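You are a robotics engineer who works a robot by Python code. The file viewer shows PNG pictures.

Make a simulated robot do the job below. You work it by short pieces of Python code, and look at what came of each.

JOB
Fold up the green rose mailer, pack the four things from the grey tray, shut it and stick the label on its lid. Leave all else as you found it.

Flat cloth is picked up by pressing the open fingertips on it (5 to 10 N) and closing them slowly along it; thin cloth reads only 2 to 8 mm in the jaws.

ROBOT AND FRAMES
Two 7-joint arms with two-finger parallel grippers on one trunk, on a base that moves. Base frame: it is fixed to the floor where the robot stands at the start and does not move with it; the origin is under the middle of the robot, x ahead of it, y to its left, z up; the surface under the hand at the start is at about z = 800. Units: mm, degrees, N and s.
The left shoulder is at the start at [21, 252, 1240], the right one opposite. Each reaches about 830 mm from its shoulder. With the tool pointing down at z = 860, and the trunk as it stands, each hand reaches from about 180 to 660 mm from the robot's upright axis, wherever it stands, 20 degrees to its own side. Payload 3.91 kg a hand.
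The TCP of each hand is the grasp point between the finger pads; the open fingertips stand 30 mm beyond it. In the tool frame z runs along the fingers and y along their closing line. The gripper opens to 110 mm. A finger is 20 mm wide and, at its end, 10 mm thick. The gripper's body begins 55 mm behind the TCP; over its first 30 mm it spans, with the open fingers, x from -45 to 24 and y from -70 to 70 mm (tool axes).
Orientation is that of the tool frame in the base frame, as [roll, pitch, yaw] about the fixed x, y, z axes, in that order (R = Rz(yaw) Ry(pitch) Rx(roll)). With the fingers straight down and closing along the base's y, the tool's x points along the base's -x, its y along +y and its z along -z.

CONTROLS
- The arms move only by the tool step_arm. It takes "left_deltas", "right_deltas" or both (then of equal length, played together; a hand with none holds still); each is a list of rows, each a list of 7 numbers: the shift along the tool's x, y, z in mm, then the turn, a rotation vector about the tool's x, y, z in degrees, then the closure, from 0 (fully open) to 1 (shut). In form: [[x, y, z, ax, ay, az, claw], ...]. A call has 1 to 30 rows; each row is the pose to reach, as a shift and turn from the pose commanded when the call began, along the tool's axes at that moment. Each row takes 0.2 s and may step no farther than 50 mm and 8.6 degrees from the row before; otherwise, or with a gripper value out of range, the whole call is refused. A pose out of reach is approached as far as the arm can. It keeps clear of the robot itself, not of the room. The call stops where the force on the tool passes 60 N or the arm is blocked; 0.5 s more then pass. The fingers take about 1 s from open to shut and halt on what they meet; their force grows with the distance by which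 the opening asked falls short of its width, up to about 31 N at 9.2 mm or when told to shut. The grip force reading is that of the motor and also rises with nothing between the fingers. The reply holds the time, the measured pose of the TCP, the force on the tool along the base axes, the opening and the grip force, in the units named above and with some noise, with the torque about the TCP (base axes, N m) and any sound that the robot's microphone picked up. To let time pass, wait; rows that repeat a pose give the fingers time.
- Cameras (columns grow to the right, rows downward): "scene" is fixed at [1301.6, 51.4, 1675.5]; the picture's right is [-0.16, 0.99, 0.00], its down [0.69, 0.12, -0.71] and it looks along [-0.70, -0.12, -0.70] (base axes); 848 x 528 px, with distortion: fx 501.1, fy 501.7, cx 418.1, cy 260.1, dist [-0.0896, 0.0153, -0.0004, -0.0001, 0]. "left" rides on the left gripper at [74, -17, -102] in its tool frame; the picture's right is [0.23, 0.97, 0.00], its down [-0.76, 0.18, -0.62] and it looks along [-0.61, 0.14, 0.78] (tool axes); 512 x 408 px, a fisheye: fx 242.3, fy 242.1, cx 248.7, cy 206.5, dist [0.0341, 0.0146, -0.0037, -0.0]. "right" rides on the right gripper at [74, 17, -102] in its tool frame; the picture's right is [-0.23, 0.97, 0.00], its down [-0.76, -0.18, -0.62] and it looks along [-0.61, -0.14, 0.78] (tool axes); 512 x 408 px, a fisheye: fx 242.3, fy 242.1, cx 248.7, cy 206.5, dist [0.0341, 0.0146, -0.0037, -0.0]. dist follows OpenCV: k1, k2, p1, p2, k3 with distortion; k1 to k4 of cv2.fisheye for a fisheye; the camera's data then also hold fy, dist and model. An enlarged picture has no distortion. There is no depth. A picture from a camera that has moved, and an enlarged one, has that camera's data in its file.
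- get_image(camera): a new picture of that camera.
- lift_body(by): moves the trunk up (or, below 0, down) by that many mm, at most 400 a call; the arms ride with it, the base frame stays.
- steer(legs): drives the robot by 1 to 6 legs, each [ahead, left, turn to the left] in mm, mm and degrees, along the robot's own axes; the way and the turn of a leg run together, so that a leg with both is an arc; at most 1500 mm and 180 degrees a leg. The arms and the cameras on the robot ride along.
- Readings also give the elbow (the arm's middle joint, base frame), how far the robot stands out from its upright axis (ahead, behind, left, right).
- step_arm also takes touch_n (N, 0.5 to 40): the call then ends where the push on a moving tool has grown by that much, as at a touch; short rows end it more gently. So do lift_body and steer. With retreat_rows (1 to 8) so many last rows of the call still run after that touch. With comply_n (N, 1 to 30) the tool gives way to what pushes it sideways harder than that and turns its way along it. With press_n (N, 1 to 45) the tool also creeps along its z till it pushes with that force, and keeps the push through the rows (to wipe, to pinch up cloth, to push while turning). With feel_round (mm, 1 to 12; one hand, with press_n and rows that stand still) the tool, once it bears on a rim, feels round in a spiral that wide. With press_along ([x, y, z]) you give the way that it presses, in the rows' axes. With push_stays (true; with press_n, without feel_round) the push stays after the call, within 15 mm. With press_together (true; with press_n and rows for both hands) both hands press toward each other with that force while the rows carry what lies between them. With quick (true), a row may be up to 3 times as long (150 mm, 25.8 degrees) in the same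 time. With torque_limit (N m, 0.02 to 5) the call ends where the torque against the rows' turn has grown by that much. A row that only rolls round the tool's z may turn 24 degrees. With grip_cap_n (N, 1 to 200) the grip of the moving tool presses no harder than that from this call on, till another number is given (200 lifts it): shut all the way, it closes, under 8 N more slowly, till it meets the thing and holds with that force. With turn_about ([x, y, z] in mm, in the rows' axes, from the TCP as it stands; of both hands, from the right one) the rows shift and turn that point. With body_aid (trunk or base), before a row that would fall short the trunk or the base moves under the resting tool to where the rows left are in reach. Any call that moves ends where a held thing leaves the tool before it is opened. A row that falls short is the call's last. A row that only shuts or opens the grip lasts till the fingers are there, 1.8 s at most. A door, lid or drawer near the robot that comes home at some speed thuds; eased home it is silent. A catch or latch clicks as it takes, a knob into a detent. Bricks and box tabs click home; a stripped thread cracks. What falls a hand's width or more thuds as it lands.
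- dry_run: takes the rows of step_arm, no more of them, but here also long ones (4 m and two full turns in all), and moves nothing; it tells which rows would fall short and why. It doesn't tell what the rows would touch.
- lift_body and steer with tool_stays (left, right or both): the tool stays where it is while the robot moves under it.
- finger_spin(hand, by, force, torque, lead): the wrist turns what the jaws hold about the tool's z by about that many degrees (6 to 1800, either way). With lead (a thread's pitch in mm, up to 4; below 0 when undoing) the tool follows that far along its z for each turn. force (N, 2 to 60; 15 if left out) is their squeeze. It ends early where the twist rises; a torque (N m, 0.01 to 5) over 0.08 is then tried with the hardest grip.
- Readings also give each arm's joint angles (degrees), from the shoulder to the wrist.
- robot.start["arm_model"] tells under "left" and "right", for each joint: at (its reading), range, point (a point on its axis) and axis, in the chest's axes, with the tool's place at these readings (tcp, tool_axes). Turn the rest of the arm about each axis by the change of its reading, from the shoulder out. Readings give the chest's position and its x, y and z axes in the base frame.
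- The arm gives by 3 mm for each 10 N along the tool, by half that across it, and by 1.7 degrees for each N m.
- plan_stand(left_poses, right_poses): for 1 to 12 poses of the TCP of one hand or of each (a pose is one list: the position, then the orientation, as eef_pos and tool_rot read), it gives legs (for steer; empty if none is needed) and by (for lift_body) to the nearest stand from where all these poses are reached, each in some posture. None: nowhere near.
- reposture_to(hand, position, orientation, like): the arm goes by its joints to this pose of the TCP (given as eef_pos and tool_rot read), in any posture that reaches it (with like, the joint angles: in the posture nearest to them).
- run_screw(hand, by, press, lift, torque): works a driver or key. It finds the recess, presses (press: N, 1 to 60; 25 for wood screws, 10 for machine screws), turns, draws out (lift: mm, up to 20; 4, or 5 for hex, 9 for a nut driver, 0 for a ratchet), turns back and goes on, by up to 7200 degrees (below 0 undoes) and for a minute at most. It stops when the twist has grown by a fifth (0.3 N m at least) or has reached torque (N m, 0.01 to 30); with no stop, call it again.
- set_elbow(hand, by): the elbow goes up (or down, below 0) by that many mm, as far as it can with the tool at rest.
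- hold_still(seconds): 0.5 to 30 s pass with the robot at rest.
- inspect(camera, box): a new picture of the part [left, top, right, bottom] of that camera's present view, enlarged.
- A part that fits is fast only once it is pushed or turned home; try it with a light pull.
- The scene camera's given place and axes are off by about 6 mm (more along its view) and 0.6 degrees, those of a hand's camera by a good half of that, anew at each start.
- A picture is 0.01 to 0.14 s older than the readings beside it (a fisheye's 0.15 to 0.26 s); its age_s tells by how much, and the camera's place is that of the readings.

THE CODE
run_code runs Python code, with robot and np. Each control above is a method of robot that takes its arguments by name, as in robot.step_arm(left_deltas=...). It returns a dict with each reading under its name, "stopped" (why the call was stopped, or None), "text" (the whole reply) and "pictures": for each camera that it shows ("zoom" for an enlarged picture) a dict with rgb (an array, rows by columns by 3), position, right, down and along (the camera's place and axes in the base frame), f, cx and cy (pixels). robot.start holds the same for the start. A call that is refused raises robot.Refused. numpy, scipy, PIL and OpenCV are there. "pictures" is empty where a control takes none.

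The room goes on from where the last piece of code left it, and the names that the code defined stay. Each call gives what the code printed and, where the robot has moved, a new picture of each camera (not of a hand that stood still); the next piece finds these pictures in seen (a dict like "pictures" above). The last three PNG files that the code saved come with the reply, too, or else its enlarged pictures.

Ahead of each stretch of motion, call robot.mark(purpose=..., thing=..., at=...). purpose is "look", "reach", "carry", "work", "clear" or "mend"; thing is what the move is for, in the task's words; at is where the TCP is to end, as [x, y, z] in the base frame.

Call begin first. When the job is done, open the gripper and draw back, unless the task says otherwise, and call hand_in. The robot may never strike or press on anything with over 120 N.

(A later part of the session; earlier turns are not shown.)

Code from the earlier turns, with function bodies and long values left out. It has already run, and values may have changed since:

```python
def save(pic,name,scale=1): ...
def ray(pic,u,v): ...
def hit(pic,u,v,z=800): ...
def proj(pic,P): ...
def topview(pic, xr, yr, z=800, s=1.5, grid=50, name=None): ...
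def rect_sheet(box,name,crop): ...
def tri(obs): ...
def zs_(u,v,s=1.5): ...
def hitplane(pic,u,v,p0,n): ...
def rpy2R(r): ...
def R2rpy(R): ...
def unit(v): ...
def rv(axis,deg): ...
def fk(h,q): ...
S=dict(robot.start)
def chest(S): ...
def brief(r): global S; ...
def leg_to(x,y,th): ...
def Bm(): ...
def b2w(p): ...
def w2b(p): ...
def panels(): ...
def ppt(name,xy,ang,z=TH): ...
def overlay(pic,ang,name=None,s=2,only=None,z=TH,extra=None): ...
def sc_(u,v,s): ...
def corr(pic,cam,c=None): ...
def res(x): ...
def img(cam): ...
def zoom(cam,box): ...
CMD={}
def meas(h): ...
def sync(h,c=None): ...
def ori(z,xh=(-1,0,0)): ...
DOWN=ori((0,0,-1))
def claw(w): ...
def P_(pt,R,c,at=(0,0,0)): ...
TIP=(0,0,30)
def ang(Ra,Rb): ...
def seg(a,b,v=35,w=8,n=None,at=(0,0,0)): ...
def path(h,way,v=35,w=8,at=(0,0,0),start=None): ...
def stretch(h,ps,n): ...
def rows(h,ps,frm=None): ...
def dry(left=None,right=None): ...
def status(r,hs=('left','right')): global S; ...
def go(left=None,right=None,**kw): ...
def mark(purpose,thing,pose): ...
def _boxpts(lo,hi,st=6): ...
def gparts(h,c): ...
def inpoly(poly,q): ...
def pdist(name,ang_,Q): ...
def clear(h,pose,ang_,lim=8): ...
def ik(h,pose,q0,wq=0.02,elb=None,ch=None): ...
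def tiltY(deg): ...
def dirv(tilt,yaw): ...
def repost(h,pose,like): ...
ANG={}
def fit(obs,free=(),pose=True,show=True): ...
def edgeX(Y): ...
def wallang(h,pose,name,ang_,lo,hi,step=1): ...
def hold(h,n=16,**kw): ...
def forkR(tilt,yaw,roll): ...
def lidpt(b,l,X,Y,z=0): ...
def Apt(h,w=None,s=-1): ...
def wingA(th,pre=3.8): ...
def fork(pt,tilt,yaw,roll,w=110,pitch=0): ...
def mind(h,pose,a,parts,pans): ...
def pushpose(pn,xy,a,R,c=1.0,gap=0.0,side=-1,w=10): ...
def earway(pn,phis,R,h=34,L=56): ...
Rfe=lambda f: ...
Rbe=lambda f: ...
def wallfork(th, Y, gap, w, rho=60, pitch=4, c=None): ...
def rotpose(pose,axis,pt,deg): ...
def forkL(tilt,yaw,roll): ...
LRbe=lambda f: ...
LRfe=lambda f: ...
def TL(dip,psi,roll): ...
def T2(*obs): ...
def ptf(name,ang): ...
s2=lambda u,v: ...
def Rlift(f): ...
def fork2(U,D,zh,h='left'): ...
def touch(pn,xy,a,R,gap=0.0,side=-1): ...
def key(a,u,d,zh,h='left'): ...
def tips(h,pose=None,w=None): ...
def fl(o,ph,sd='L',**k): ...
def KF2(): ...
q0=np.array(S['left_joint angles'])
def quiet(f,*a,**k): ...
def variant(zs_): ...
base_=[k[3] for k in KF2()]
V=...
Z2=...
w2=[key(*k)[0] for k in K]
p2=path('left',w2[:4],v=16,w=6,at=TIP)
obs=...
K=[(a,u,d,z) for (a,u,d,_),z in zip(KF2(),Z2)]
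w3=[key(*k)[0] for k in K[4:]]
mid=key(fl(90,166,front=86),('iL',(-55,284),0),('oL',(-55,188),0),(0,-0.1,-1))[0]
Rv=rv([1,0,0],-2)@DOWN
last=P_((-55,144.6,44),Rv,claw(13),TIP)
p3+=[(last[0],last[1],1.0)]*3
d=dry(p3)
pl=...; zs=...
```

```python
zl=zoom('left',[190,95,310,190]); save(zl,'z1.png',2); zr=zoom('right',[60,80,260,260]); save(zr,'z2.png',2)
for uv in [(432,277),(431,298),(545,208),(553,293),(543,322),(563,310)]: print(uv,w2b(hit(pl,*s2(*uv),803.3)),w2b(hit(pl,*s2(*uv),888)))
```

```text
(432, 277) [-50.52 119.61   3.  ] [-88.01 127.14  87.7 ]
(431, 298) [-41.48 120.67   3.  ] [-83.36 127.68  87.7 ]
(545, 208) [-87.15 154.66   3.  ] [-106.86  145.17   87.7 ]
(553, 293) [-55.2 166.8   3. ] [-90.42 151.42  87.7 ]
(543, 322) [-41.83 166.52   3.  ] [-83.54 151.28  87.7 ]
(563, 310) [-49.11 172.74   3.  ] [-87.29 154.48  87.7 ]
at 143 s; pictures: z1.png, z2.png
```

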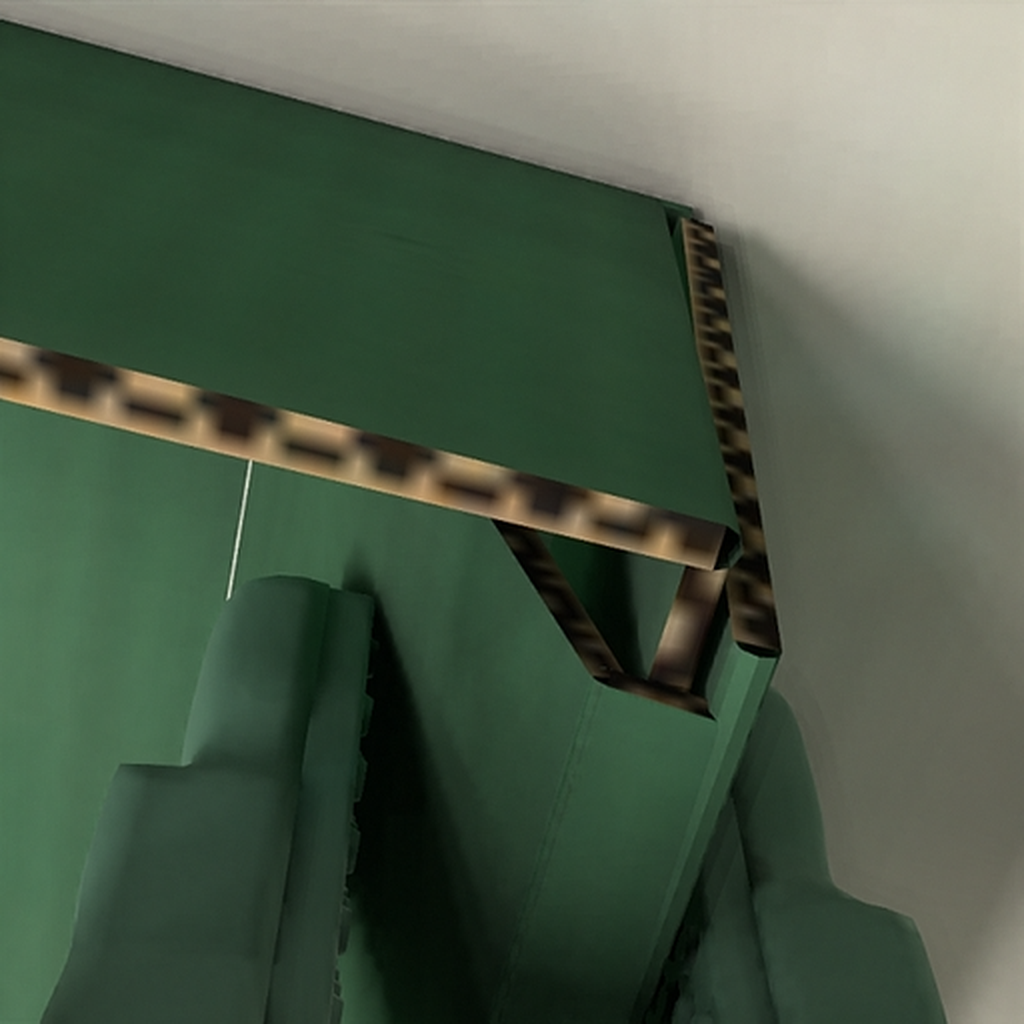

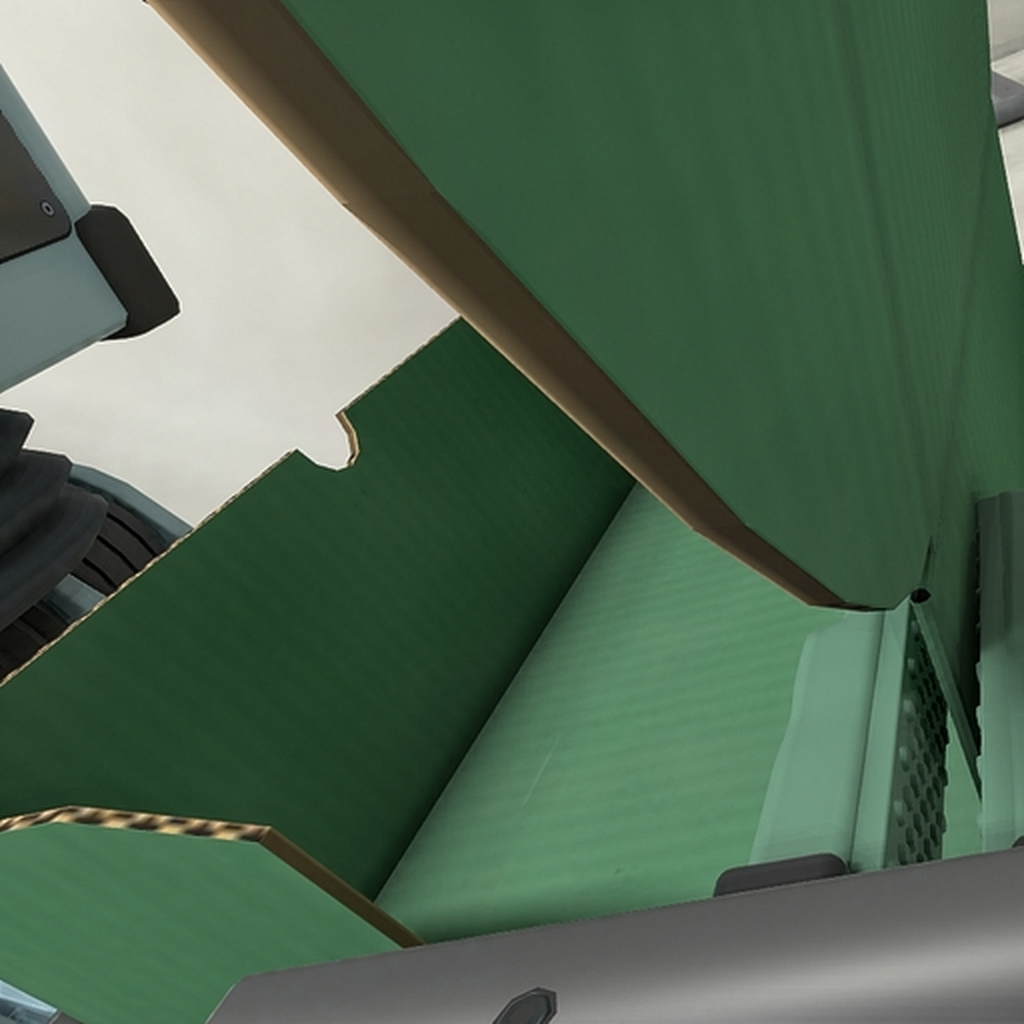

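```python
c=CMD['left']
p1=P_((-55,143,49.5),rv([1,0,0],-5)@DOWN,1,TIP)
p2=P_((-55,145,50.5),rv([1,0,0],-5)@DOWN,1,TIP)
mark('work','press the left inner wall against the ears',p2)
r=go(seg(c,p1,n=2)+seg(p1,p2,n=2)+[p2]*2,grip_cap_n=31); print([l for l in r['text'].split('\n') if 'sound' in l or 'click' in l])
print(np.array(S['right_contact_force'])@Bm(),np.array(S['left_ft_torque'])@Bm(),tips('left'))
pl=img('left'); zl=zoom('left',[190,95,310,190]); save(zl,'z1.png',1)
```

```text
t=144.0 stopped: None {'left_mean force': [-4.0, -0.07, -0.49], 'right_mean force': [2.23, 0.09, 4.48], "left joints allow a turn about the tool's z of": [270.0, -110.0]}
   left tcp(box) [-55.22 146.9   80.4 ] tip [-55.19 144.44  50.5 ] F(box) [ 1.7  -3.63 -0.3 ] w 16.7 g 21.9 dev [-0.22 -0.72  0.01] 0.6 q [ 68.  21. -86. 113.  58. -90.  84.]
[]
[-0.75  1.43  4.3 ] [-0.19 -0.12 -0.18] (array([-55.3 , 131.14,  51.59]), array([-55.08, 157.75,  49.41]))
at 144 s; pictures: scene, left, z1.png
```

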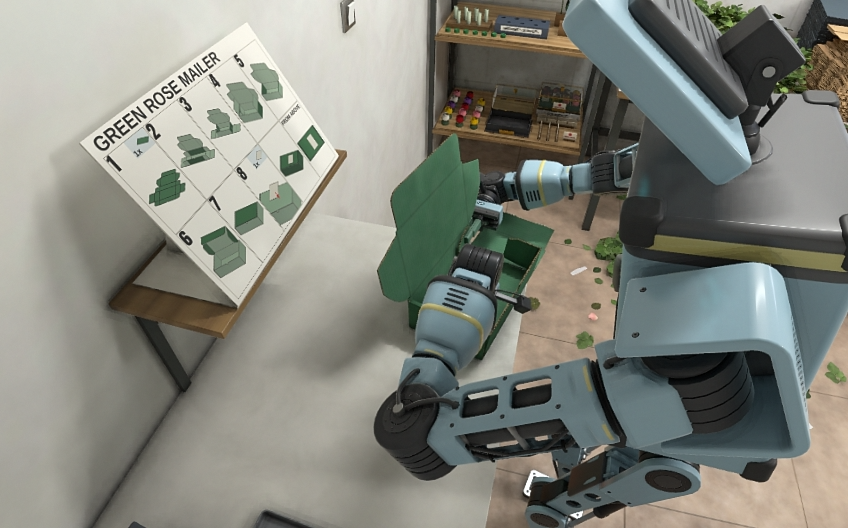

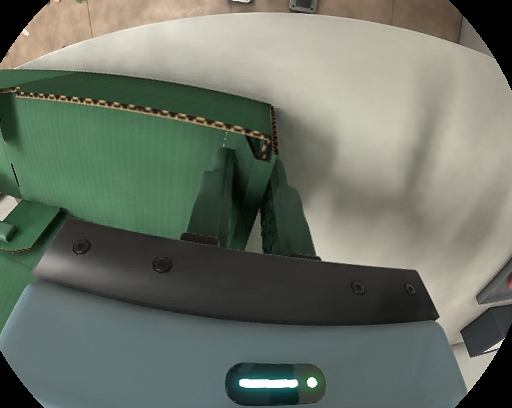

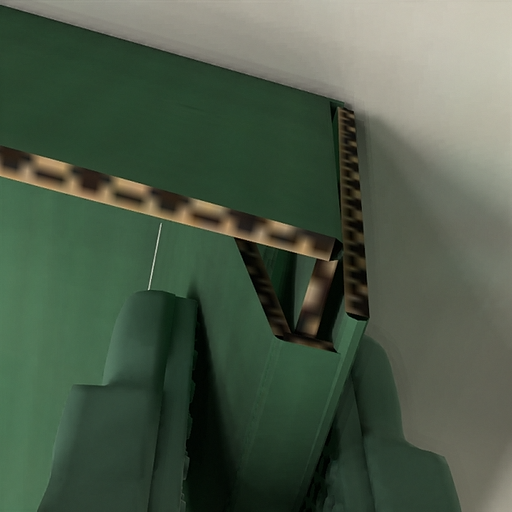

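```python
zs=zoom('scene',[340,220,580,400]); save(zs,'z1.png',2); save(pl,'z2.png',2)
print(w2b(hit(zl,160,224,803.3)),w2b(hit(zl,149,289,803.3)),w2b(hit(zl,348,104,802)),w2b(hit(zl,360,318,890)))
```

```text
[-56.62 125.23   3.  ] [-43.03 125.35   3.  ] [-85.8  153.73   1.7 ] [-86.94 153.99  89.7 ]
at 144 s; pictures: z1.png, z2.png
```

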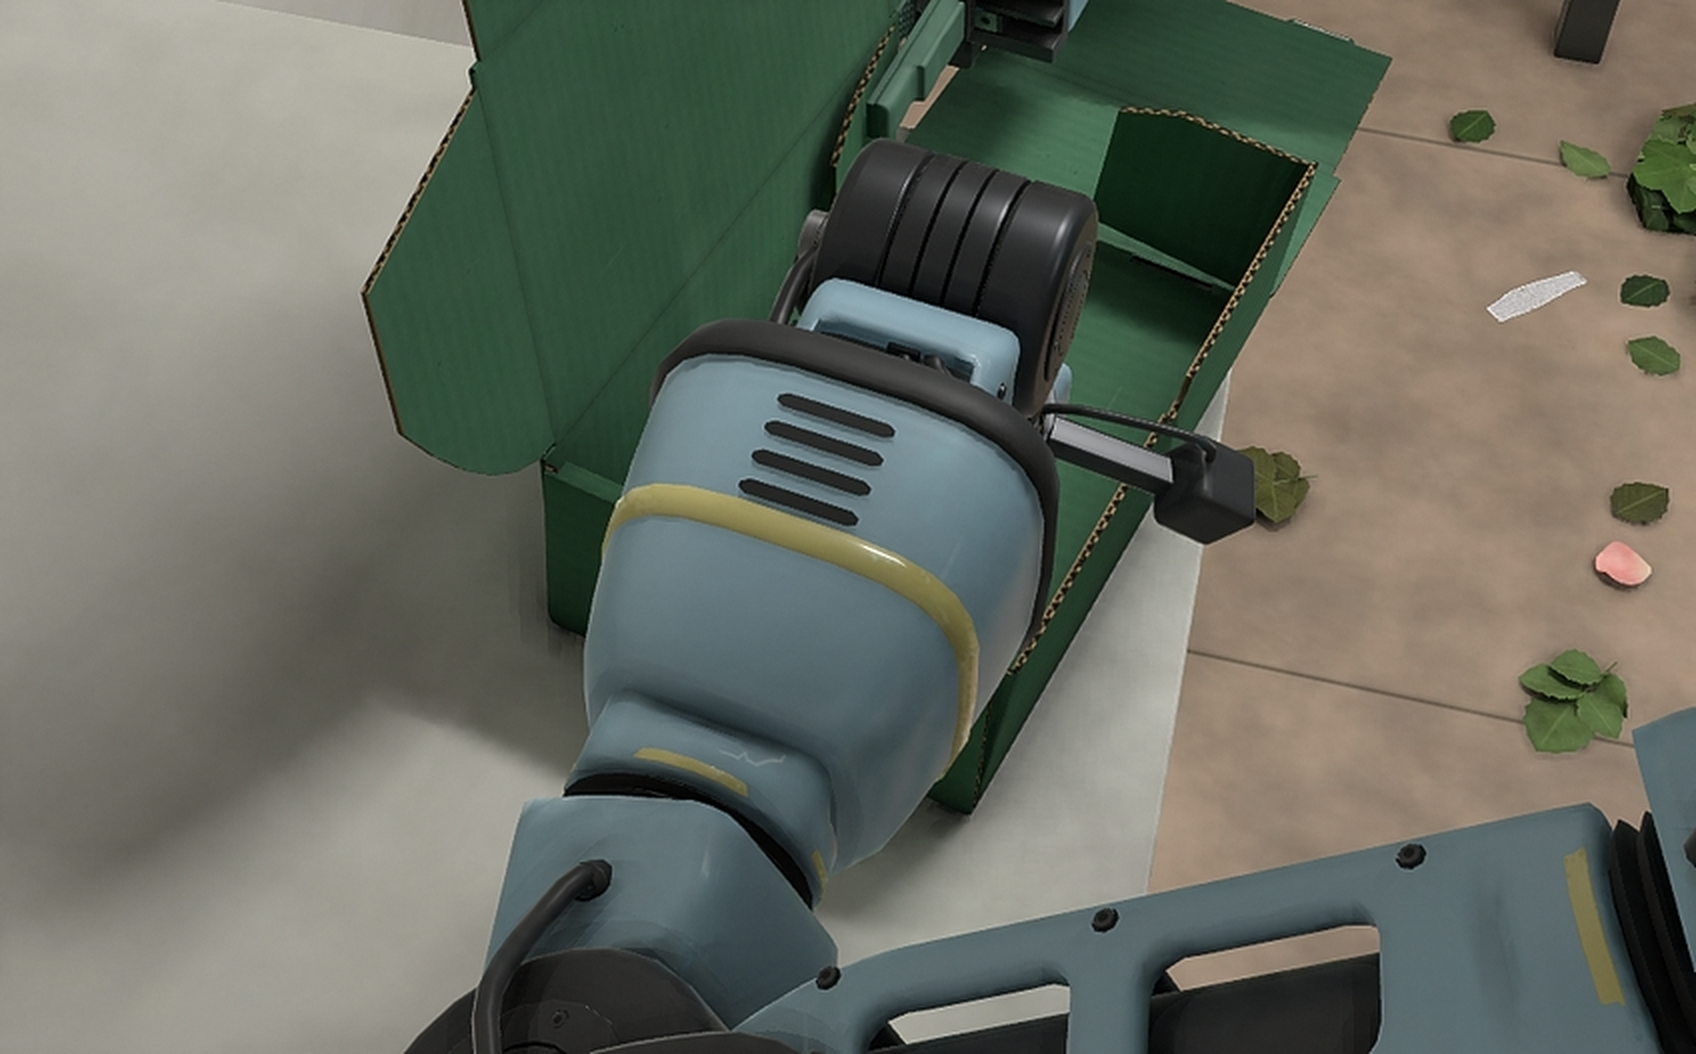

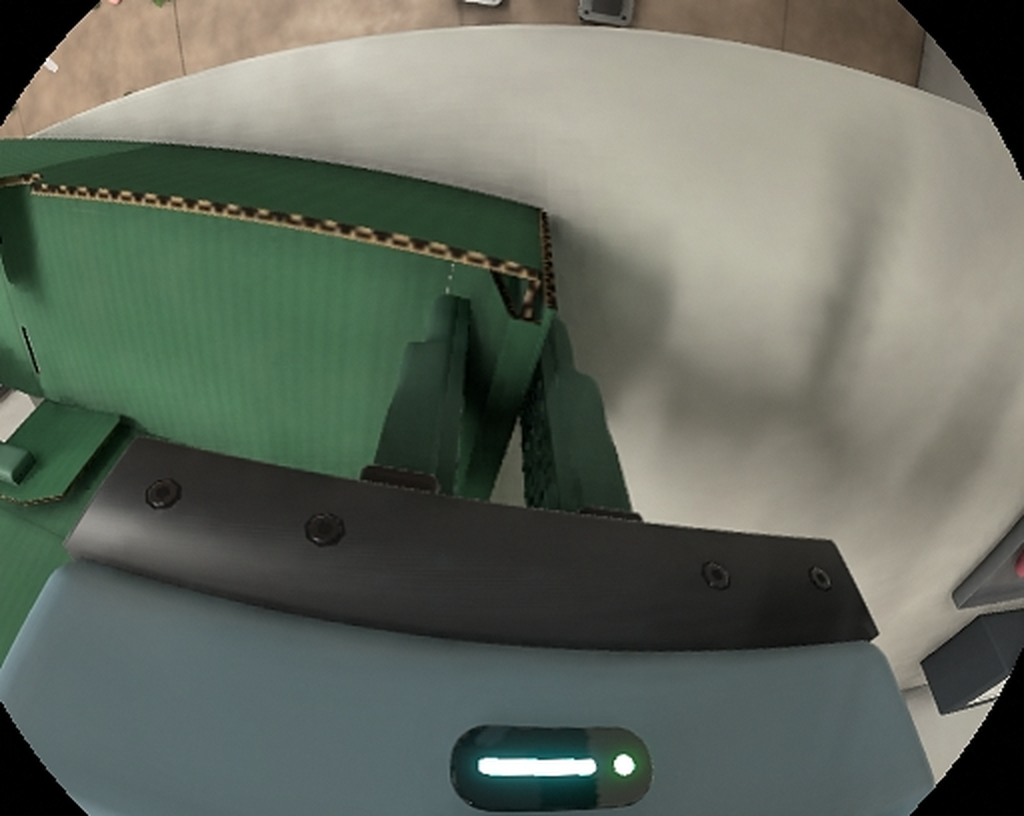

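```python
def pz(Y,Z,w,t,X=-54): return P_((X,Y,Z),rv([1,0,0],-t)@DOWN,claw(w),TIP)
pp_=[pz(142.5,50,22,5),pz(141,42,25,4),pz(139.5,28,28,3),pz(138.5,16,30,2),pz(139,14.5,29,2),pz(142,15,23,3),pz(145,16,17,3),pz(147.5,16.5,0,2),pz(147.8,16.5,0,1),pz(147.8,16.5,0,1)]
print(clear('left',pp_[4],fl(90,168,front=86),6))
d=dry(pp_)
mark('work','press the left inner wall out until its tabs drop in',pp_[-1])
r=go(pp_); print([l for l in r['text'].split('\n') if 'sound' in l or 'click' in l])
print(np.array(S['right_contact_force'])@Bm(),np.array(S['left_ft_torque'])@Bm(),tips('left'))
pl=img('left'); zl=zoom('left',[190,95,310,190]); save(zl,'z1.png',1)
```

```text
['f+-feL 5', 'f+-oL 3', 'f--iL 0']
DRY: every row is in reach
t=146.3 stopped: None {"left joints allow a turn about the tool's z of": [270.0, -120.0]}
   left tcp(box) [-55.1 149.4  45.7] tip [-55.1 149.2  15.7] F(box) [ 2.43 -5.28 -3.2 ] w 9.0 g 28.7 dev [-1.1   1.08 -0.8 ] 0.8 q [ 66.  19. -88. 108.  55. -90.  83.]
[]
[-0.92  3.29  6.  ] [ 0.54  0.17 -0.18] (array([-55.18, 139.7 ,  15.77]), array([-55.02, 158.69,  15.63]))
at 146 s; pictures: scene, left, z1.png
```

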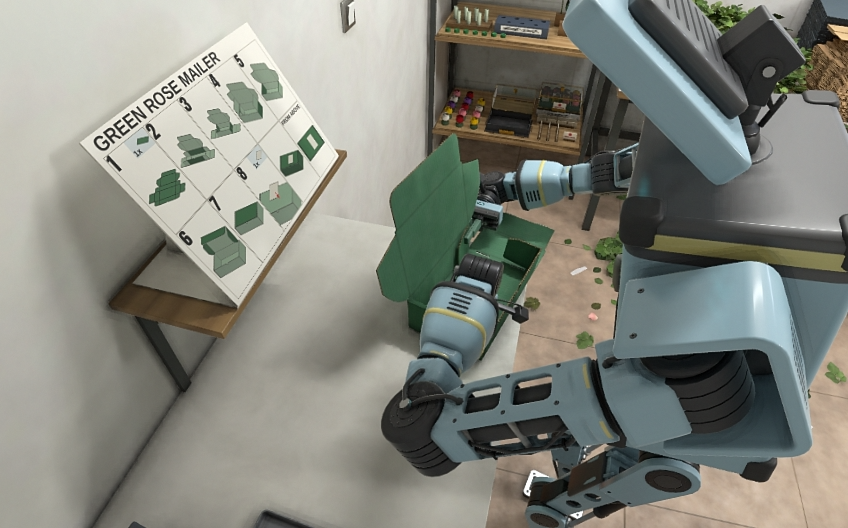

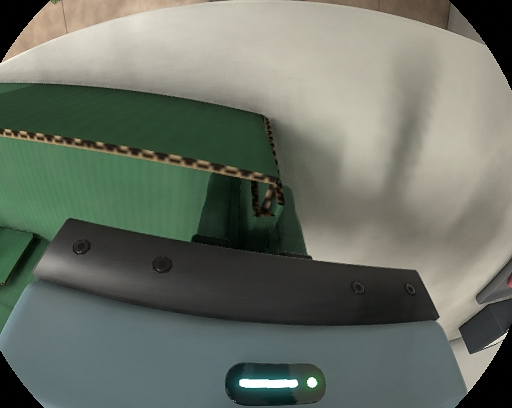

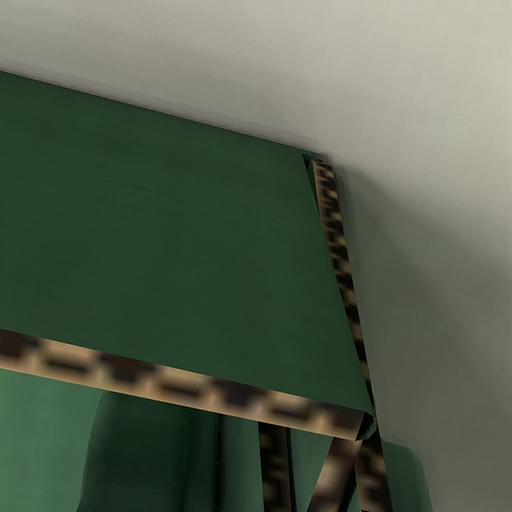

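```python
print(r['text'][:120], [k for k in r.keys() if k not in robot.start])
pp_=[pz(147.5,15,0,0),pz(147.3,13,0,-0.5),pz(147.3,11,0,-0.5),pz(147.3,9,0,-0.5),pz(147.3,7,0,-0.5),pz(147.3,7,0,-0.5)]
mark('work','press the left inner wall down into its slots',pp_[-1])
r=go(pp_,grip_cap_n=10); print(r['text'])
print(np.array(S['right_contact_force'])@Bm(),np.array(S['left_ft_torque'])@Bm(),tips('left'))
pl=img('left'); zl=zoom('left',[210,150,310,250]); save(zl,'z1.png',1)
```

```text
clock: 146.3
left_eef_pos: [677.1, 72.5, 846.0]
left_tool_rot: [-179.6, 0.0, 68.8]
left_contact_force: [-5.8, -0.4, -3.2 ["left joints allow a turn about the tool's z of"]
t=147.8 stopped: None {"left joints allow a turn about the tool's z of": [270.0, -120.0], 'heard': 'click, click'}
   left tcp(box) [-53.75 148.1   42.8 ] tip [-53.64 148.31  12.8 ] F(box) [-1.2   1.47 15.3 ] w 9.7 g 11.9 dev [0.25 1.06 5.8 ] 0.4 q [ 66.  18. -89. 107.  54. -90.  83.]
clock: 147.8
left_eef_pos: [675.4, 71.7, 843.1]
left_tool_rot: [179.6, 0.2, 68.9]
left_contact_force: [1.8, 0.6, 15.3]
left_ft_torque: [0.0, 0.17, -0.26]
left_width: 9.7
left_grip_force: 11.9
left_joint angles: [66.4, 18.3, -88.8, 107.0, 54.1, -90.5, 82.9]
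left_elbow: [979.2, 18.7, 1051.8]
right_eef_pos: [365.5, 37.8, 865.6]
right_tool_rot: [-131.4, -85.5, -67.2]
right_contact_force: [2.0, -1.9, 4.7]
right_ft_torque: [0.02, -0.09, 0.03]
right_width: 8.0
right_grip_force: 23.9
right_joint angles: [34.8, 39.8, -34.0, 60.4, 138.6, -83.0, 72.3]
right_elbow: [267.2, 367.1, 1003.3]
left joints allow a turn about the tool's z of: [270.0, -120.0]
trunk travel left (down, up): [-493.0, 21.0]
robot x, y, heading: [741.6, 383.6, -105.9]
stands out: [489.0, 280.0, 382.0, 531.0]
chest position: [740.7, 381.5, 1244.9]
chest axes: [[-0.2646, -0.9404, -0.2135], [0.9626, -0.2708, -0.0004], [-0.0574, -0.2056, 0.9769]]
heard: click, click
[1.07 2.54 4.7 ] [-0.16 -0.06 -0.26] (array([-53.7 , 138.46,  12.73]), array([-53.58, 158.16,  12.87]))
at 148 s; pictures: scene, left, z1.png
```

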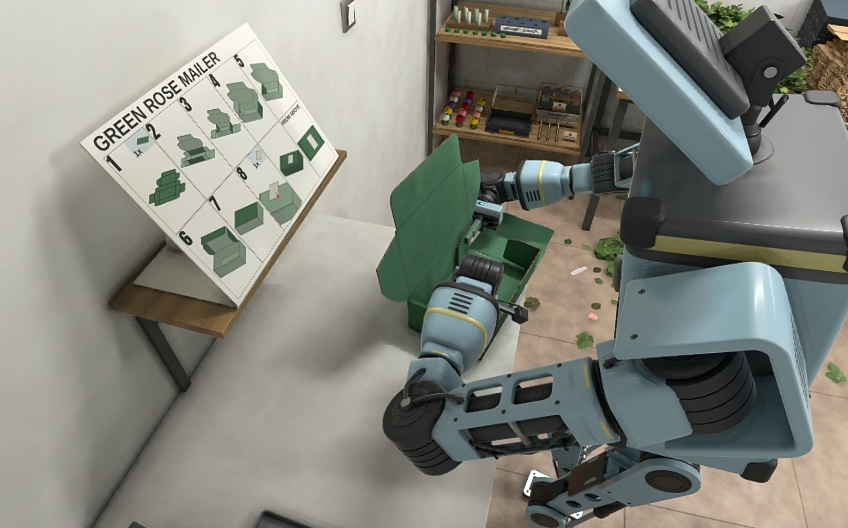

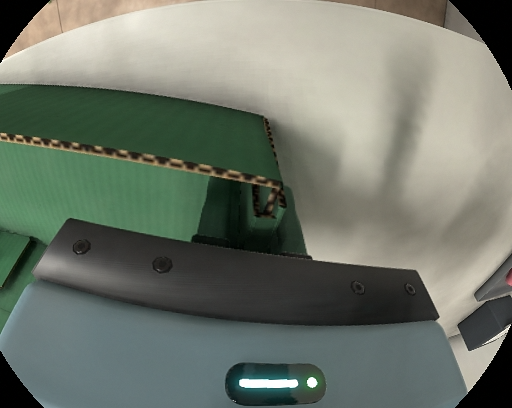

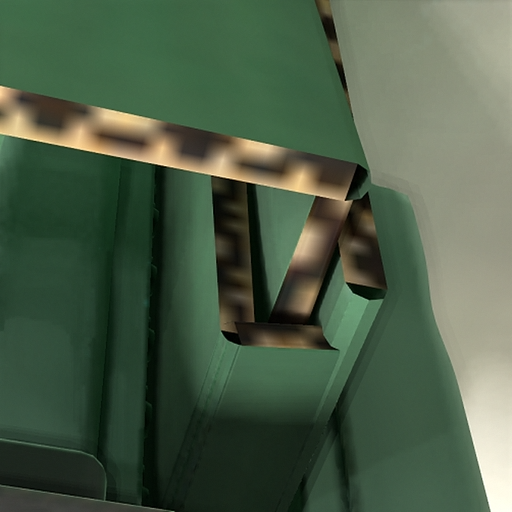

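```python
zs=zoom('scene',[380,170,600,390]); pr=img('right'); save(zs,'z1.png',2)
ANG.update(oL=90,sL=90,iL=90,feL=90,beL=90,front=86,roll=0)
def TR(dip,psi,roll):
    R=rv([1,0,0],(90-dip))@DOWN
    R=R@rv([0,0,1],roll)
    return rv([0,0,1],-psi)@R
print(TR(4,-4,90)); print(Bm().T@meas('right')[1])
overlay(zs,ANG,'z1.png',2)
```

```text
[[-0.    1.   -0.07]
 [ 0.07  0.07  1.  ]
 [ 1.    0.   -0.07]]
[[ 0.06  1.   -0.04]
 [ 0.05  0.04  1.  ]
 [ 1.   -0.06 -0.05]]
at 148 s; pictures: z1.png
```

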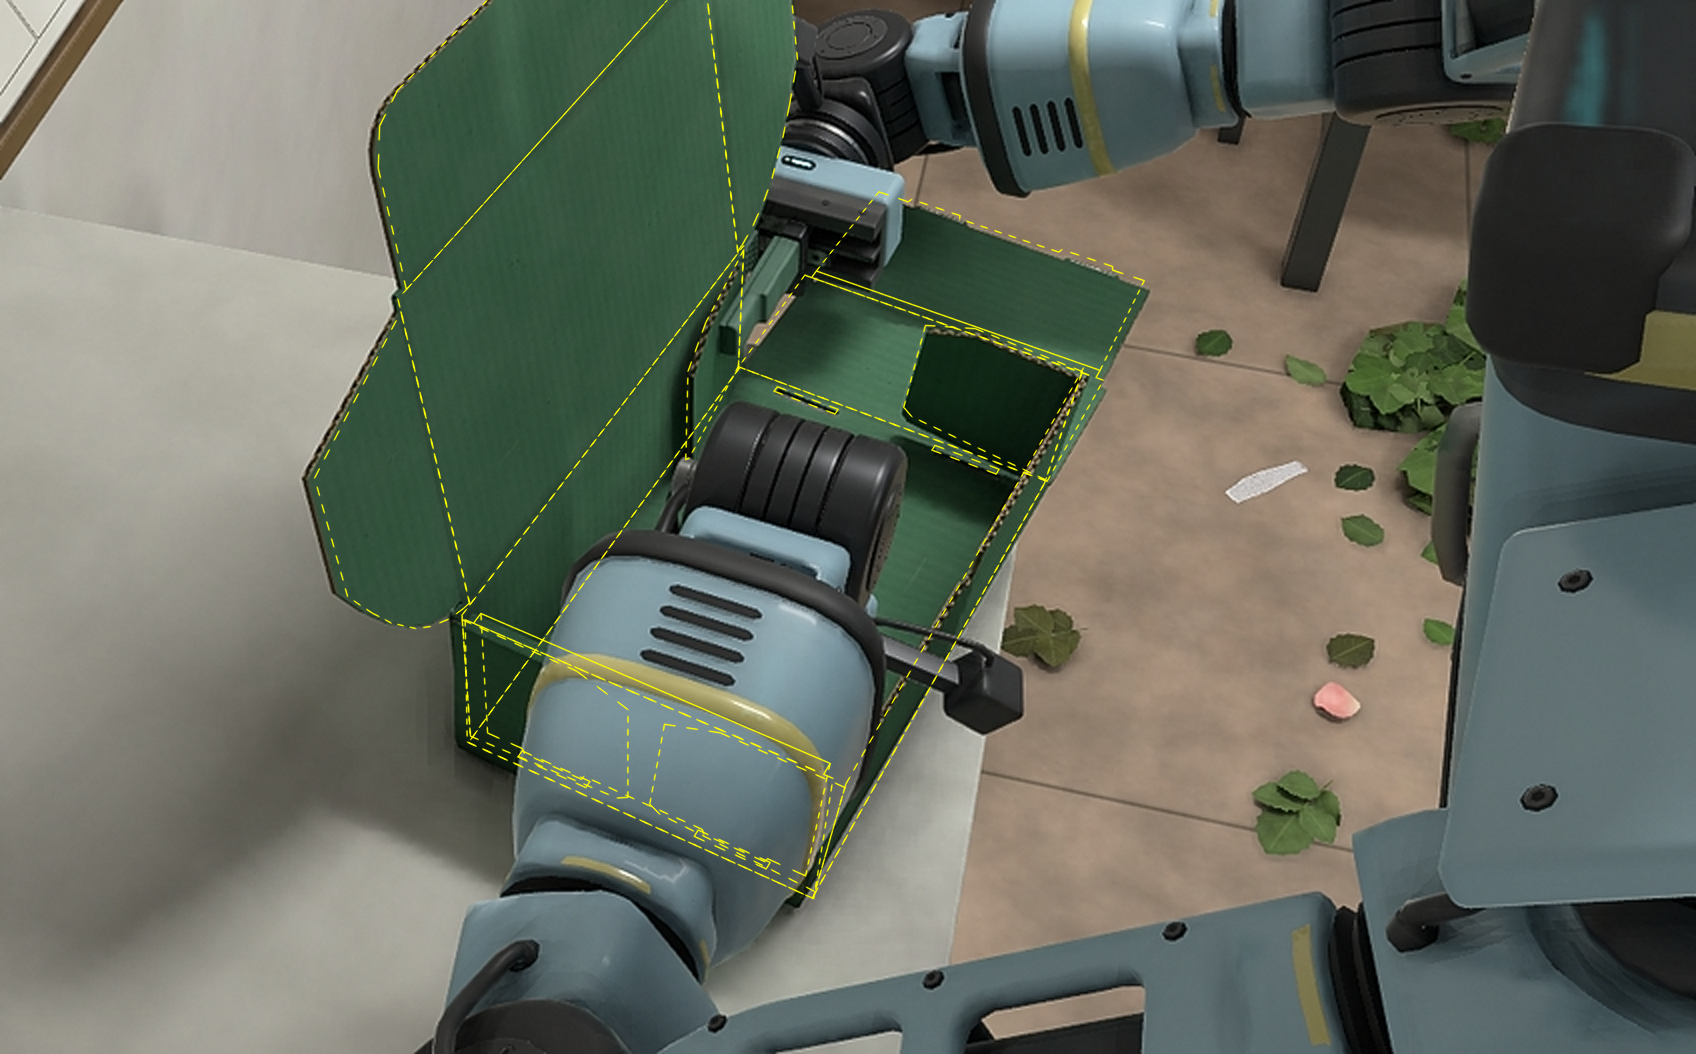

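```python
obs=[(zs,'iR',(-80.5,-322),s2(1149,291)),(zs,'front',(-171,-144.5),s2(1086,377),1.5),(zs,'oL',(87.7,146.5),s2(458,746),0),(zs,'oL',(-87.7,146.5),s2(797,909),0),(zs,'oL',(87.7,233),s2(451,617),0),(zs,'slotRa',(63,-140.5),s2(776,391)),(zs,'wL',(308.8,211.4),s2(304,479),1.5),(zs,'oR',(-87.7,-233),s2(1107,385))]
fit(obs,free=['front','lid'])
print(tips('left'),tips('right'))
sync('right'); R0=CMD['right']; tipR=w2b(R0[0]+30*R0[1][:,2]); Rb=Bm().T@R0[1]
A1={**ANG,'back':83,'beR':90}
wr=[P_(tipR+np.array([-5,-3,0]),Rb,claw(24),TIP)+(25,),
    P_(tipR+np.array([-6,-45,2]),Rb,claw(30),TIP)+(25,),
    P_((78,-185,66),TR(6,4,80),claw(30),TIP)+(40,),
    P_((35,-270,55),TR(14,22,55),claw(30),TIP)+(45,)]
p1=path('right',wr,w=8.4,at=TIP); print(len(p1))
def upose(U,R,w,h='right'): return P_(U,R,claw(w),(0,(w/2+5)*(1 if h=='right' else -1),30))
wr2=[upose((-8,-345,30),TR(20,30,35),30)+(45,),upose((-20,-345,-20),TR(22,32,22),30)+(35,),upose((-15,-300,-22),TR(22,32,15),34)+(30,)]
p2=path('right',wr2,w=8.4,at=TIP,start=p1[-1])
for p in p1+p2: print(tips('right',p),clear('right',p,A1,8))
d=dry(None,p1+p2)
```

```text
shift [1.   3.26] dyaw -1.11 {'front': np.float64(85.8), 'lid': np.float64(-7.0)} res mm [1.77 0.4  1.65 0.62 2.54 0.57 1.5  1.46]
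(array([-57.31, 134.11,  12.73]), array([-57.57, 153.81,  12.87])) (array([  96.46, -100.88,   63.21]), array([  78.52, -101.87,   64.27]))
9
(array([  99.44, -103.44,   62.74]), array([  65.55, -105.31,   64.74])) ['f+-back 0', 'f+-beR 1', 'f--beR 0', 'cam-wR 7']
(array([ 100.43, -124.36,   63.65]), array([  63.55, -126.39,   65.83])) ['f+-back 0', 'f+-beR 1', 'f--beR 0']
(array([ 101.43, -145.28,   64.57]), array([  61.56, -147.48,   66.92])) ['f+-back 0', 'f+-beR 1', 'f--beR 0']
(array([  99.71, -165.68,   67.  ]), array([  59.78, -165.7 ,   64.74])) []
(array([  97.67, -186.01,   69.45]), array([  58.33, -183.99,   62.55])) []
(array([  86.41, -208.14,   68.68]), array([  48.09, -204.36,   57.82])) []
(array([  74.9 , -230.11,   67.89]), array([  38.1 , -224.89,   53.11])) []
(array([  63.17, -251.92,   67.05]), array([  28.33, -245.58,   48.45])) []
(array([  51.23, -273.56,   66.13]), array([  18.77, -266.44,   43.87])) []
(array([  31.6 , -297.51,   54.25]), array([   1.24, -291.91,   28.82])) []
(array([  11.85, -321.31,   42.22]), array([ -16.17, -317.51,   13.92])) ['f--iR 0']
(array([  -8., -345.,   30.]), array([ -33.47, -343.23,   -0.79])) []
(array([ -13.95, -345.02,    5.1 ]), array([ -36.82, -346.02,  -27.69])) []
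(array([ -20., -345.,  -20.]), array([ -40.07, -348.84,  -54.39])) []
(array([ -17.44, -322.53,  -20.98]), array([ -36.65, -328.12,  -57.91])) []
(array([ -15., -300.,  -22.]), array([ -33.09, -307.47,  -61.41])) ['f+-iR 0']
DRY: every row is in reach
at 148 s; pictures: scene
```

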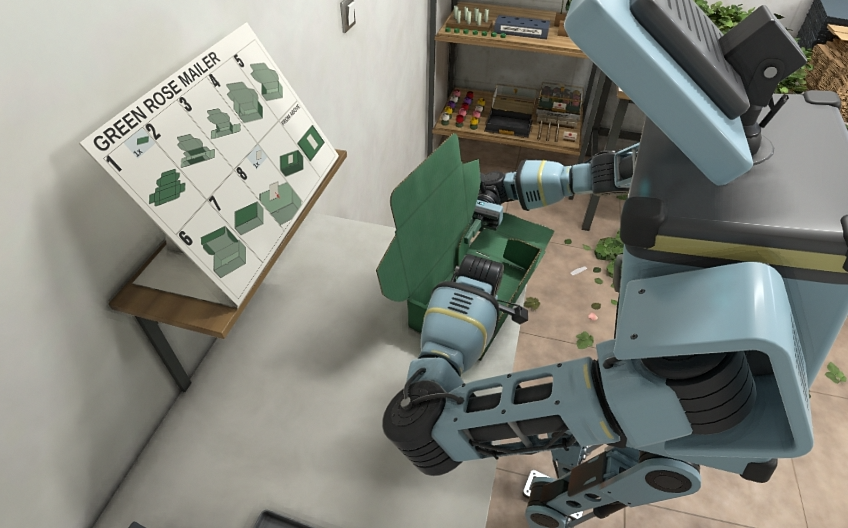

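```python
wr=[P_(tipR+np.array([-1,-3,0]),Rb,claw(26),TIP)+(25,),
    P_(tipR+np.array([-2,-45,2]),Rb,claw(32),TIP)+(25,),
    P_((80,-185,68),TR(6,4,82),claw(32),TIP)+(40,)]
p1=path('right',wr,w=8.4,at=TIP)
mark('clear','back wall and right back ear of the mailer',p1[-1])
r=go(None,p1,grip_cap_n=200)
pr=img('right'); zs=zoom('scene',[380,170,600,390]); save(zs,'z1.png',2); save(pr,'z2.png',2)
```

```text
t=149.2 stopped: None {"right joints allow a turn about the tool's z of": [120.0, -240.0]}
   right tcp(box) [  78.45 -216.73   71.9 ] tip [  80.59 -187.     68.48] F(box) [ 0.46  0.19 -0.6 ] w 32.2 g 0.1 dev [ 0.53 -1.97  0.76] 0.6 q [ 28.  49. -28.  63. 142. -82.  60.]
at 149 s; pictures: scene, right, z1.png, z2.png
```

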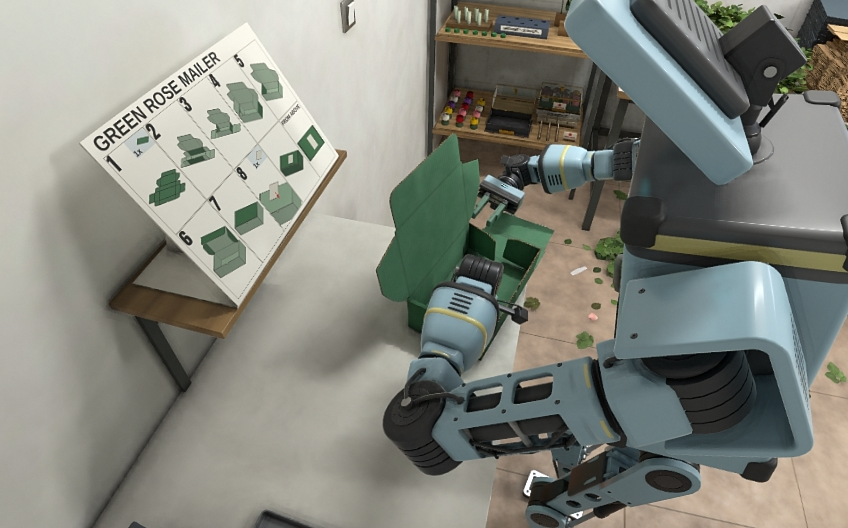

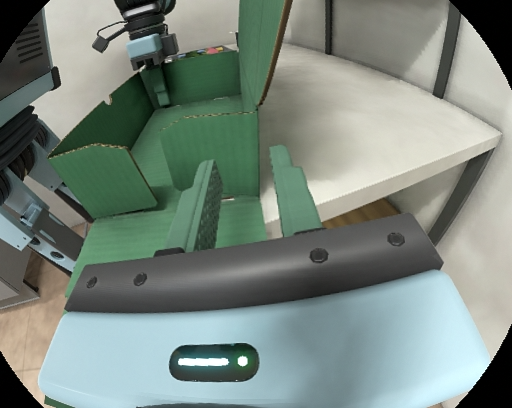

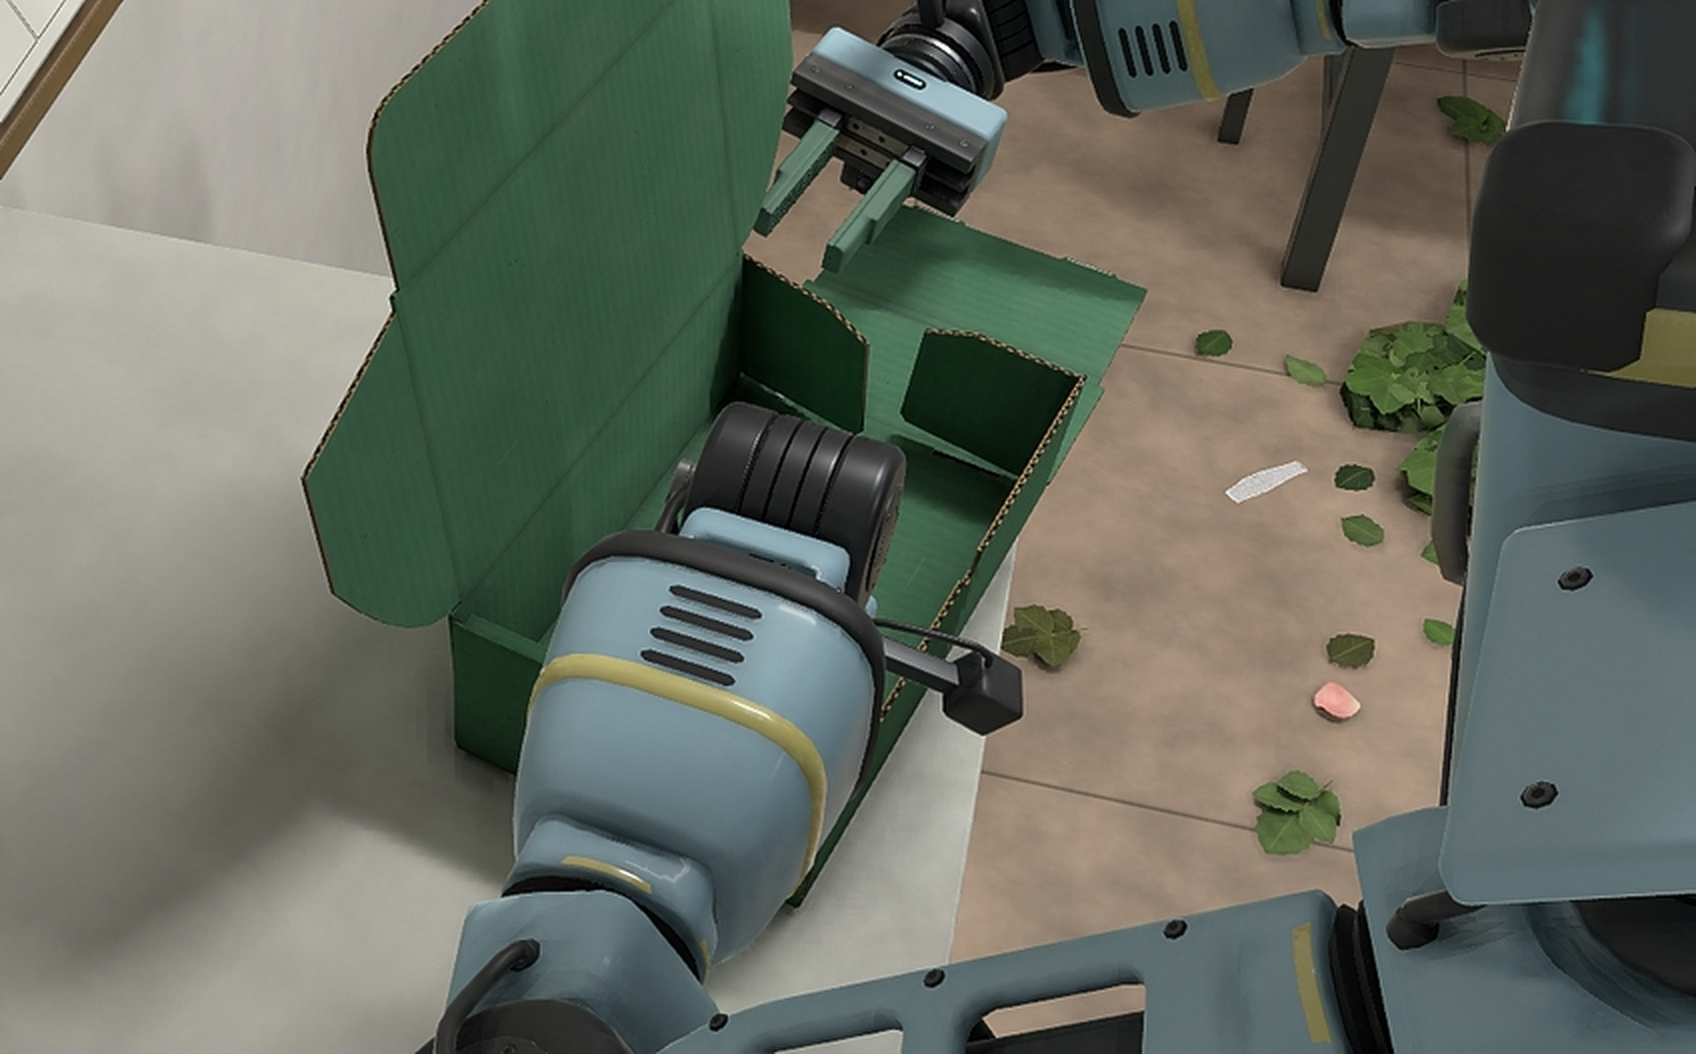

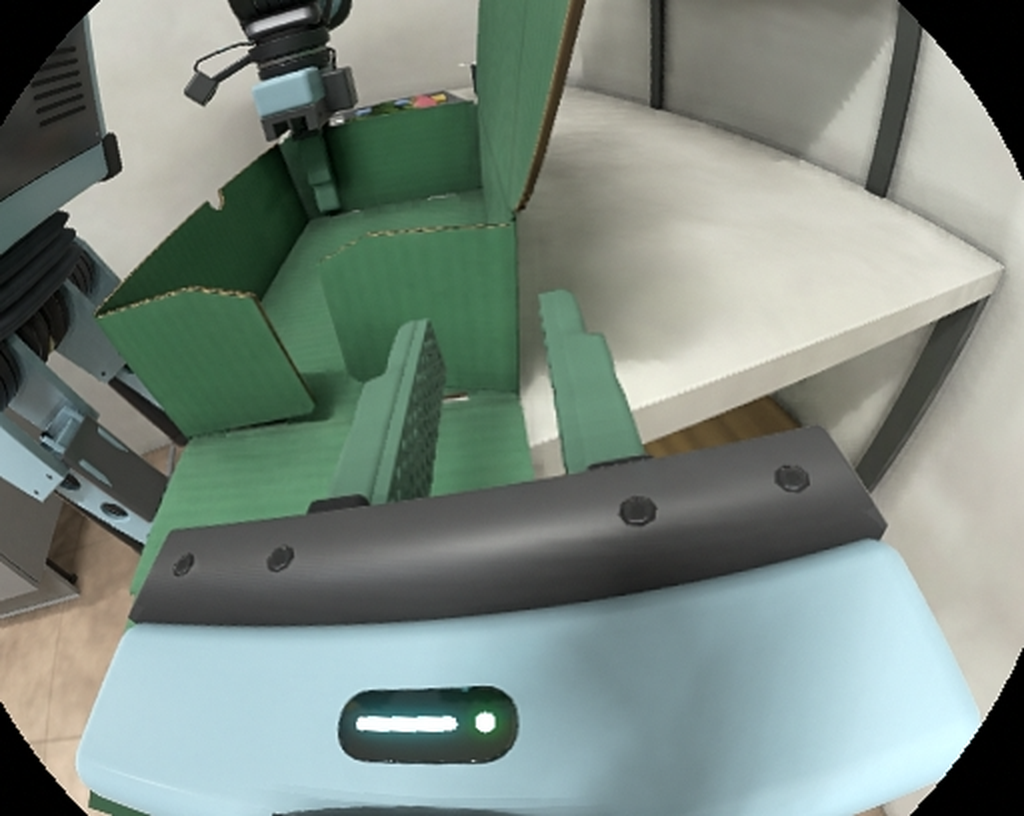

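```python
obs=[(zs,'iR',(-80.5,-322),s2(1146,290)),(zs,'front',(-171,-144.5),s2(1083,378),1.5),(zs,'oL',(87.7,146.5),s2(456,746),0),(zs,'oL',(-87.7,146.5),s2(796,909),0),(zs,'oL',(87.7,233),s2(450,617),0),(zs,'wL',(308.8,211.4),s2(303,480),1.5),(zs,'oR',(-87.7,-233),s2(1103,386)),
(zs,'beR',(154.5,-226.5),s2(867,345),1.5),(zs,'back',(173,-144.5),s2(745,256),1.5),(zs,'feR',(-153,-226.5),s2(925,329),1.5),
(pr,'beR',(154.5,-226.5),s2(324,261),1.5),(pr,'back',(173,-144.5),s2(514,222),1.5),(pr,'feR',(-153,-226.5),s2(253,295),1.5),(pr,'front',(-171,-144.5),s2(99,314),1.5),(pr,'base',(87,-146.5),s2(519,394))]
ANG['beR']=95
fit(obs,free=['front','lid','back','beR','feR'])
overlay(pr,ANG,'z2.png',2)
sync('right'); CMD['right']=p1[-1]
wr2=[P_((38,-272,62),TR(14,22,55),claw(32),TIP)+(45,),upose((-5,-352,42),TR(20,30,35),32)+(45,),upose((-18,-348,-18),TR(22,32,22),32)+(35,),upose((-15,-302,-22),TR(22,32,15),36)+(30,)]
p2=path('right',wr2,w=8.4,at=TIP)
def keyR(o,ph,by,w,dip,psi,roll,X=-15):
    a=fl(o,ph,'R'); R=TR(dip,psi,roll); U=touch('iR',(X,-by),a,R); return upose(U,R,w),a
LK=[keyR(8,2,300,42,20,32,12),keyR(20,5,300,55,16,32,8),keyR(33,8,299,70,12,31,4),keyR(46,11,298,84,8,30,2),keyR(59,13,298,96,4,29,0),keyR(71,14,298,102,2,28,0),keyR(82,14,298,102,2,27,0)]
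def KR():
    out=[]
    for o,ph,by,dz,zx in [(90,22,298,50,0.42),(90,45,298,45,0.38),(90,70,298,42,0.32),(90,95,298,38,0.25),(90,118,299,34,0.18),(90,140,301,28,0.1),(90,156,305,20,0.04)]:
        a=fl(o,ph,'R',beR=90,feR=90); t=np.radians(ph/2); out.append((a,('iR',(-15,-by),0),('oR',(-15,-144.2-dz),0.5),(zx,np.cos(t),-np.sin(t))))
    return out
q=S['right_joint angles']
for p in p2: print(tips('right',p),clear('right',p,ANG,6))
for p,a in LK:
    q,e,el=ik('right',p,q); print(tips('right',p),np.round(q),clear('right',p,a,6))
w3=[]
for k in KR():
    p,U,D,w,R=key(*k,h='right'); w3.append(p); q,e,el=ik('right',p,q); print(U,D,'w%.0f'%w,R[:,2],np.round(q),clear('right',p,k[0],6))
p3=path('right',[p for p,a in LK],v=35,w=8,at=TIP,start=p2[-1]); p4=path('right',w3,v=30,w=7,at=TIP,start=p3[-1]); print(len(p2),len(p3),len(p4))
d=dry(None,p2+p3+p4)
```

```text
shift [0.85 0.63] dyaw 0.12 {'front': np.float64(85.3), 'lid': np.float64(-8.0), 'back': np.float64(88.4), 'beR': np.float64(105.7), 'feR': np.float64(87.5)} res mm [1.49 1.3  1.52 0.47 2.85 1.26 0.65 1.87 4.66 0.33 1.84 2.92 1.5  3.61 0.26]
(array([  88.81, -209.45,   71.67]), array([  48.32, -205.25,   61.33])) []
(array([  77.82, -231.74,   72.42]), array([  38.94, -226.07,   57.58])) []
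(array([  66.55, -253.84,   73.1 ]), array([  29.82, -247.06,   53.9 ])) []
(array([  55.04, -275.74,   73.69]), array([  20.96, -268.26,   50.31])) []
(array([  35.15, -301.3 ,   63.3 ]), array([   3.27, -295.42,   36.59])) []
(array([  15.13, -326.71,   52.74]), array([ -14.29, -322.72,   23.04])) []
(array([  -5., -352.,   42.]), array([ -31.75, -350.15,    9.67])) []
(array([ -11.44, -350.02,   12.11]), array([ -35.47, -351.07,  -22.33])) []
(array([ -18., -348.,  -18.]), array([ -39.07, -352.03,  -54.11])) []
(array([ -16.44, -325.03,  -19.98]), array([ -36.56, -330.89,  -58.67])) []
(array([ -15., -302.,  -22.]), array([ -33.92, -309.81,  -63.2 ])) ['f+-iR 0']
(array([ -15.  , -300.01,   16.  ]), array([ -33.39, -309.03,  -31.8 ])) [-16.  41.  16.  81. 126. -66.  -6.] ['f+-iR 0']
(array([ -15.  , -293.42,   50.18]), array([ -32.07, -303.67,  -11.69])) [-18.  40.  19.  84. 128. -68.  -9.] ['f+-iR 0']
(array([ -15.  , -276.6 ,   84.21]), array([ -28.33, -287.94,    6.15])) [-18.  38.  21.  88. 129. -69. -11.] ['f+-iR 0']
(array([ -15.  , -251.64,  113.04]), array([ -24.38, -261.32,   20.01])) [-18.  36.  21.  92. 130. -69. -12.] ['f+-iR 0']
(array([ -15.  , -221.27,  135.1 ]), array([ -18.58, -227.73,   29.36])) [-17.  34.  19.  96. 130. -68. -13.] ['f+-iR 0']
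(array([ -15.  , -189.97,  147.98]), array([ -16.84, -193.42,   36.05])) [-17.  32.  17. 100. 129. -65. -11.] ['f+-iR 0']
(array([ -15.  , -161.14,  153.43]), array([ -16.77, -164.62,   41.5 ])) [-17.  31.  14. 104. 127. -62. -10.] ['f+-iR 0', 'f--oR 4']
[ -15.   -131.3   152.26] [ -15.   -155.66   49.97] w95 [ 0.39  0.9  -0.21] [-17.  38.  12. 112. 117. -56.  -3.] ['f+-iR 0', 'f--feR 3', 'f--oR 1']
[ -15.   -109.41  141.94] [ -15.   -156.11   44.97] w98 [ 0.36  0.84 -0.41] [-17.  44.   8. 118. 103. -50.   8.] ['f+-iR 0', 'f--feR 3', 'f--oR 1']
[-15.   -91.82 122.09] [ -15.   -156.25   41.97] w93 [ 0.31  0.74 -0.6 ] [-13.  49.   3. 124.  85. -52.  23.] ['f+-iR 0', 'f--feR 3', 'f--oR 1']
[-15.   -83.95  96.69] [ -15.   -156.14   37.97] w83 [ 0.24  0.61 -0.75] [ -5.  50.  -4. 126.  70. -61.  35.] ['f+-iR 0', 'f--feR 3', 'f--oR 1']
[-15.   -85.76  71.9 ] [ -15.   -155.97   33.97] w70 [ 0.18  0.47 -0.87] [  4.  50. -12. 127.  60. -72.  42.] ['f+-iR 0', 'f--feR 3', 'f--oR 1']
[-15.   -95.82  49.59] [ -15.   -155.77   27.97] w54 [ 0.1   0.34 -0.94] [ 12.  48. -19. 125.  56. -82.  45.] ['f+-iR 0', 'f--feR 3', 'f--oR 1']
[ -15.   -107.23   34.45] [ -15.   -155.64   19.97] w41 [ 0.04  0.29 -0.96] [ 15.  47. -22. 122.  56. -86.  45.] ['f+-iR 0', 'f--feR 3', 'f--oR 1']
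11 8 13
DRY: every row is in reach
at 149 s; pictures: scene, z2.png
```

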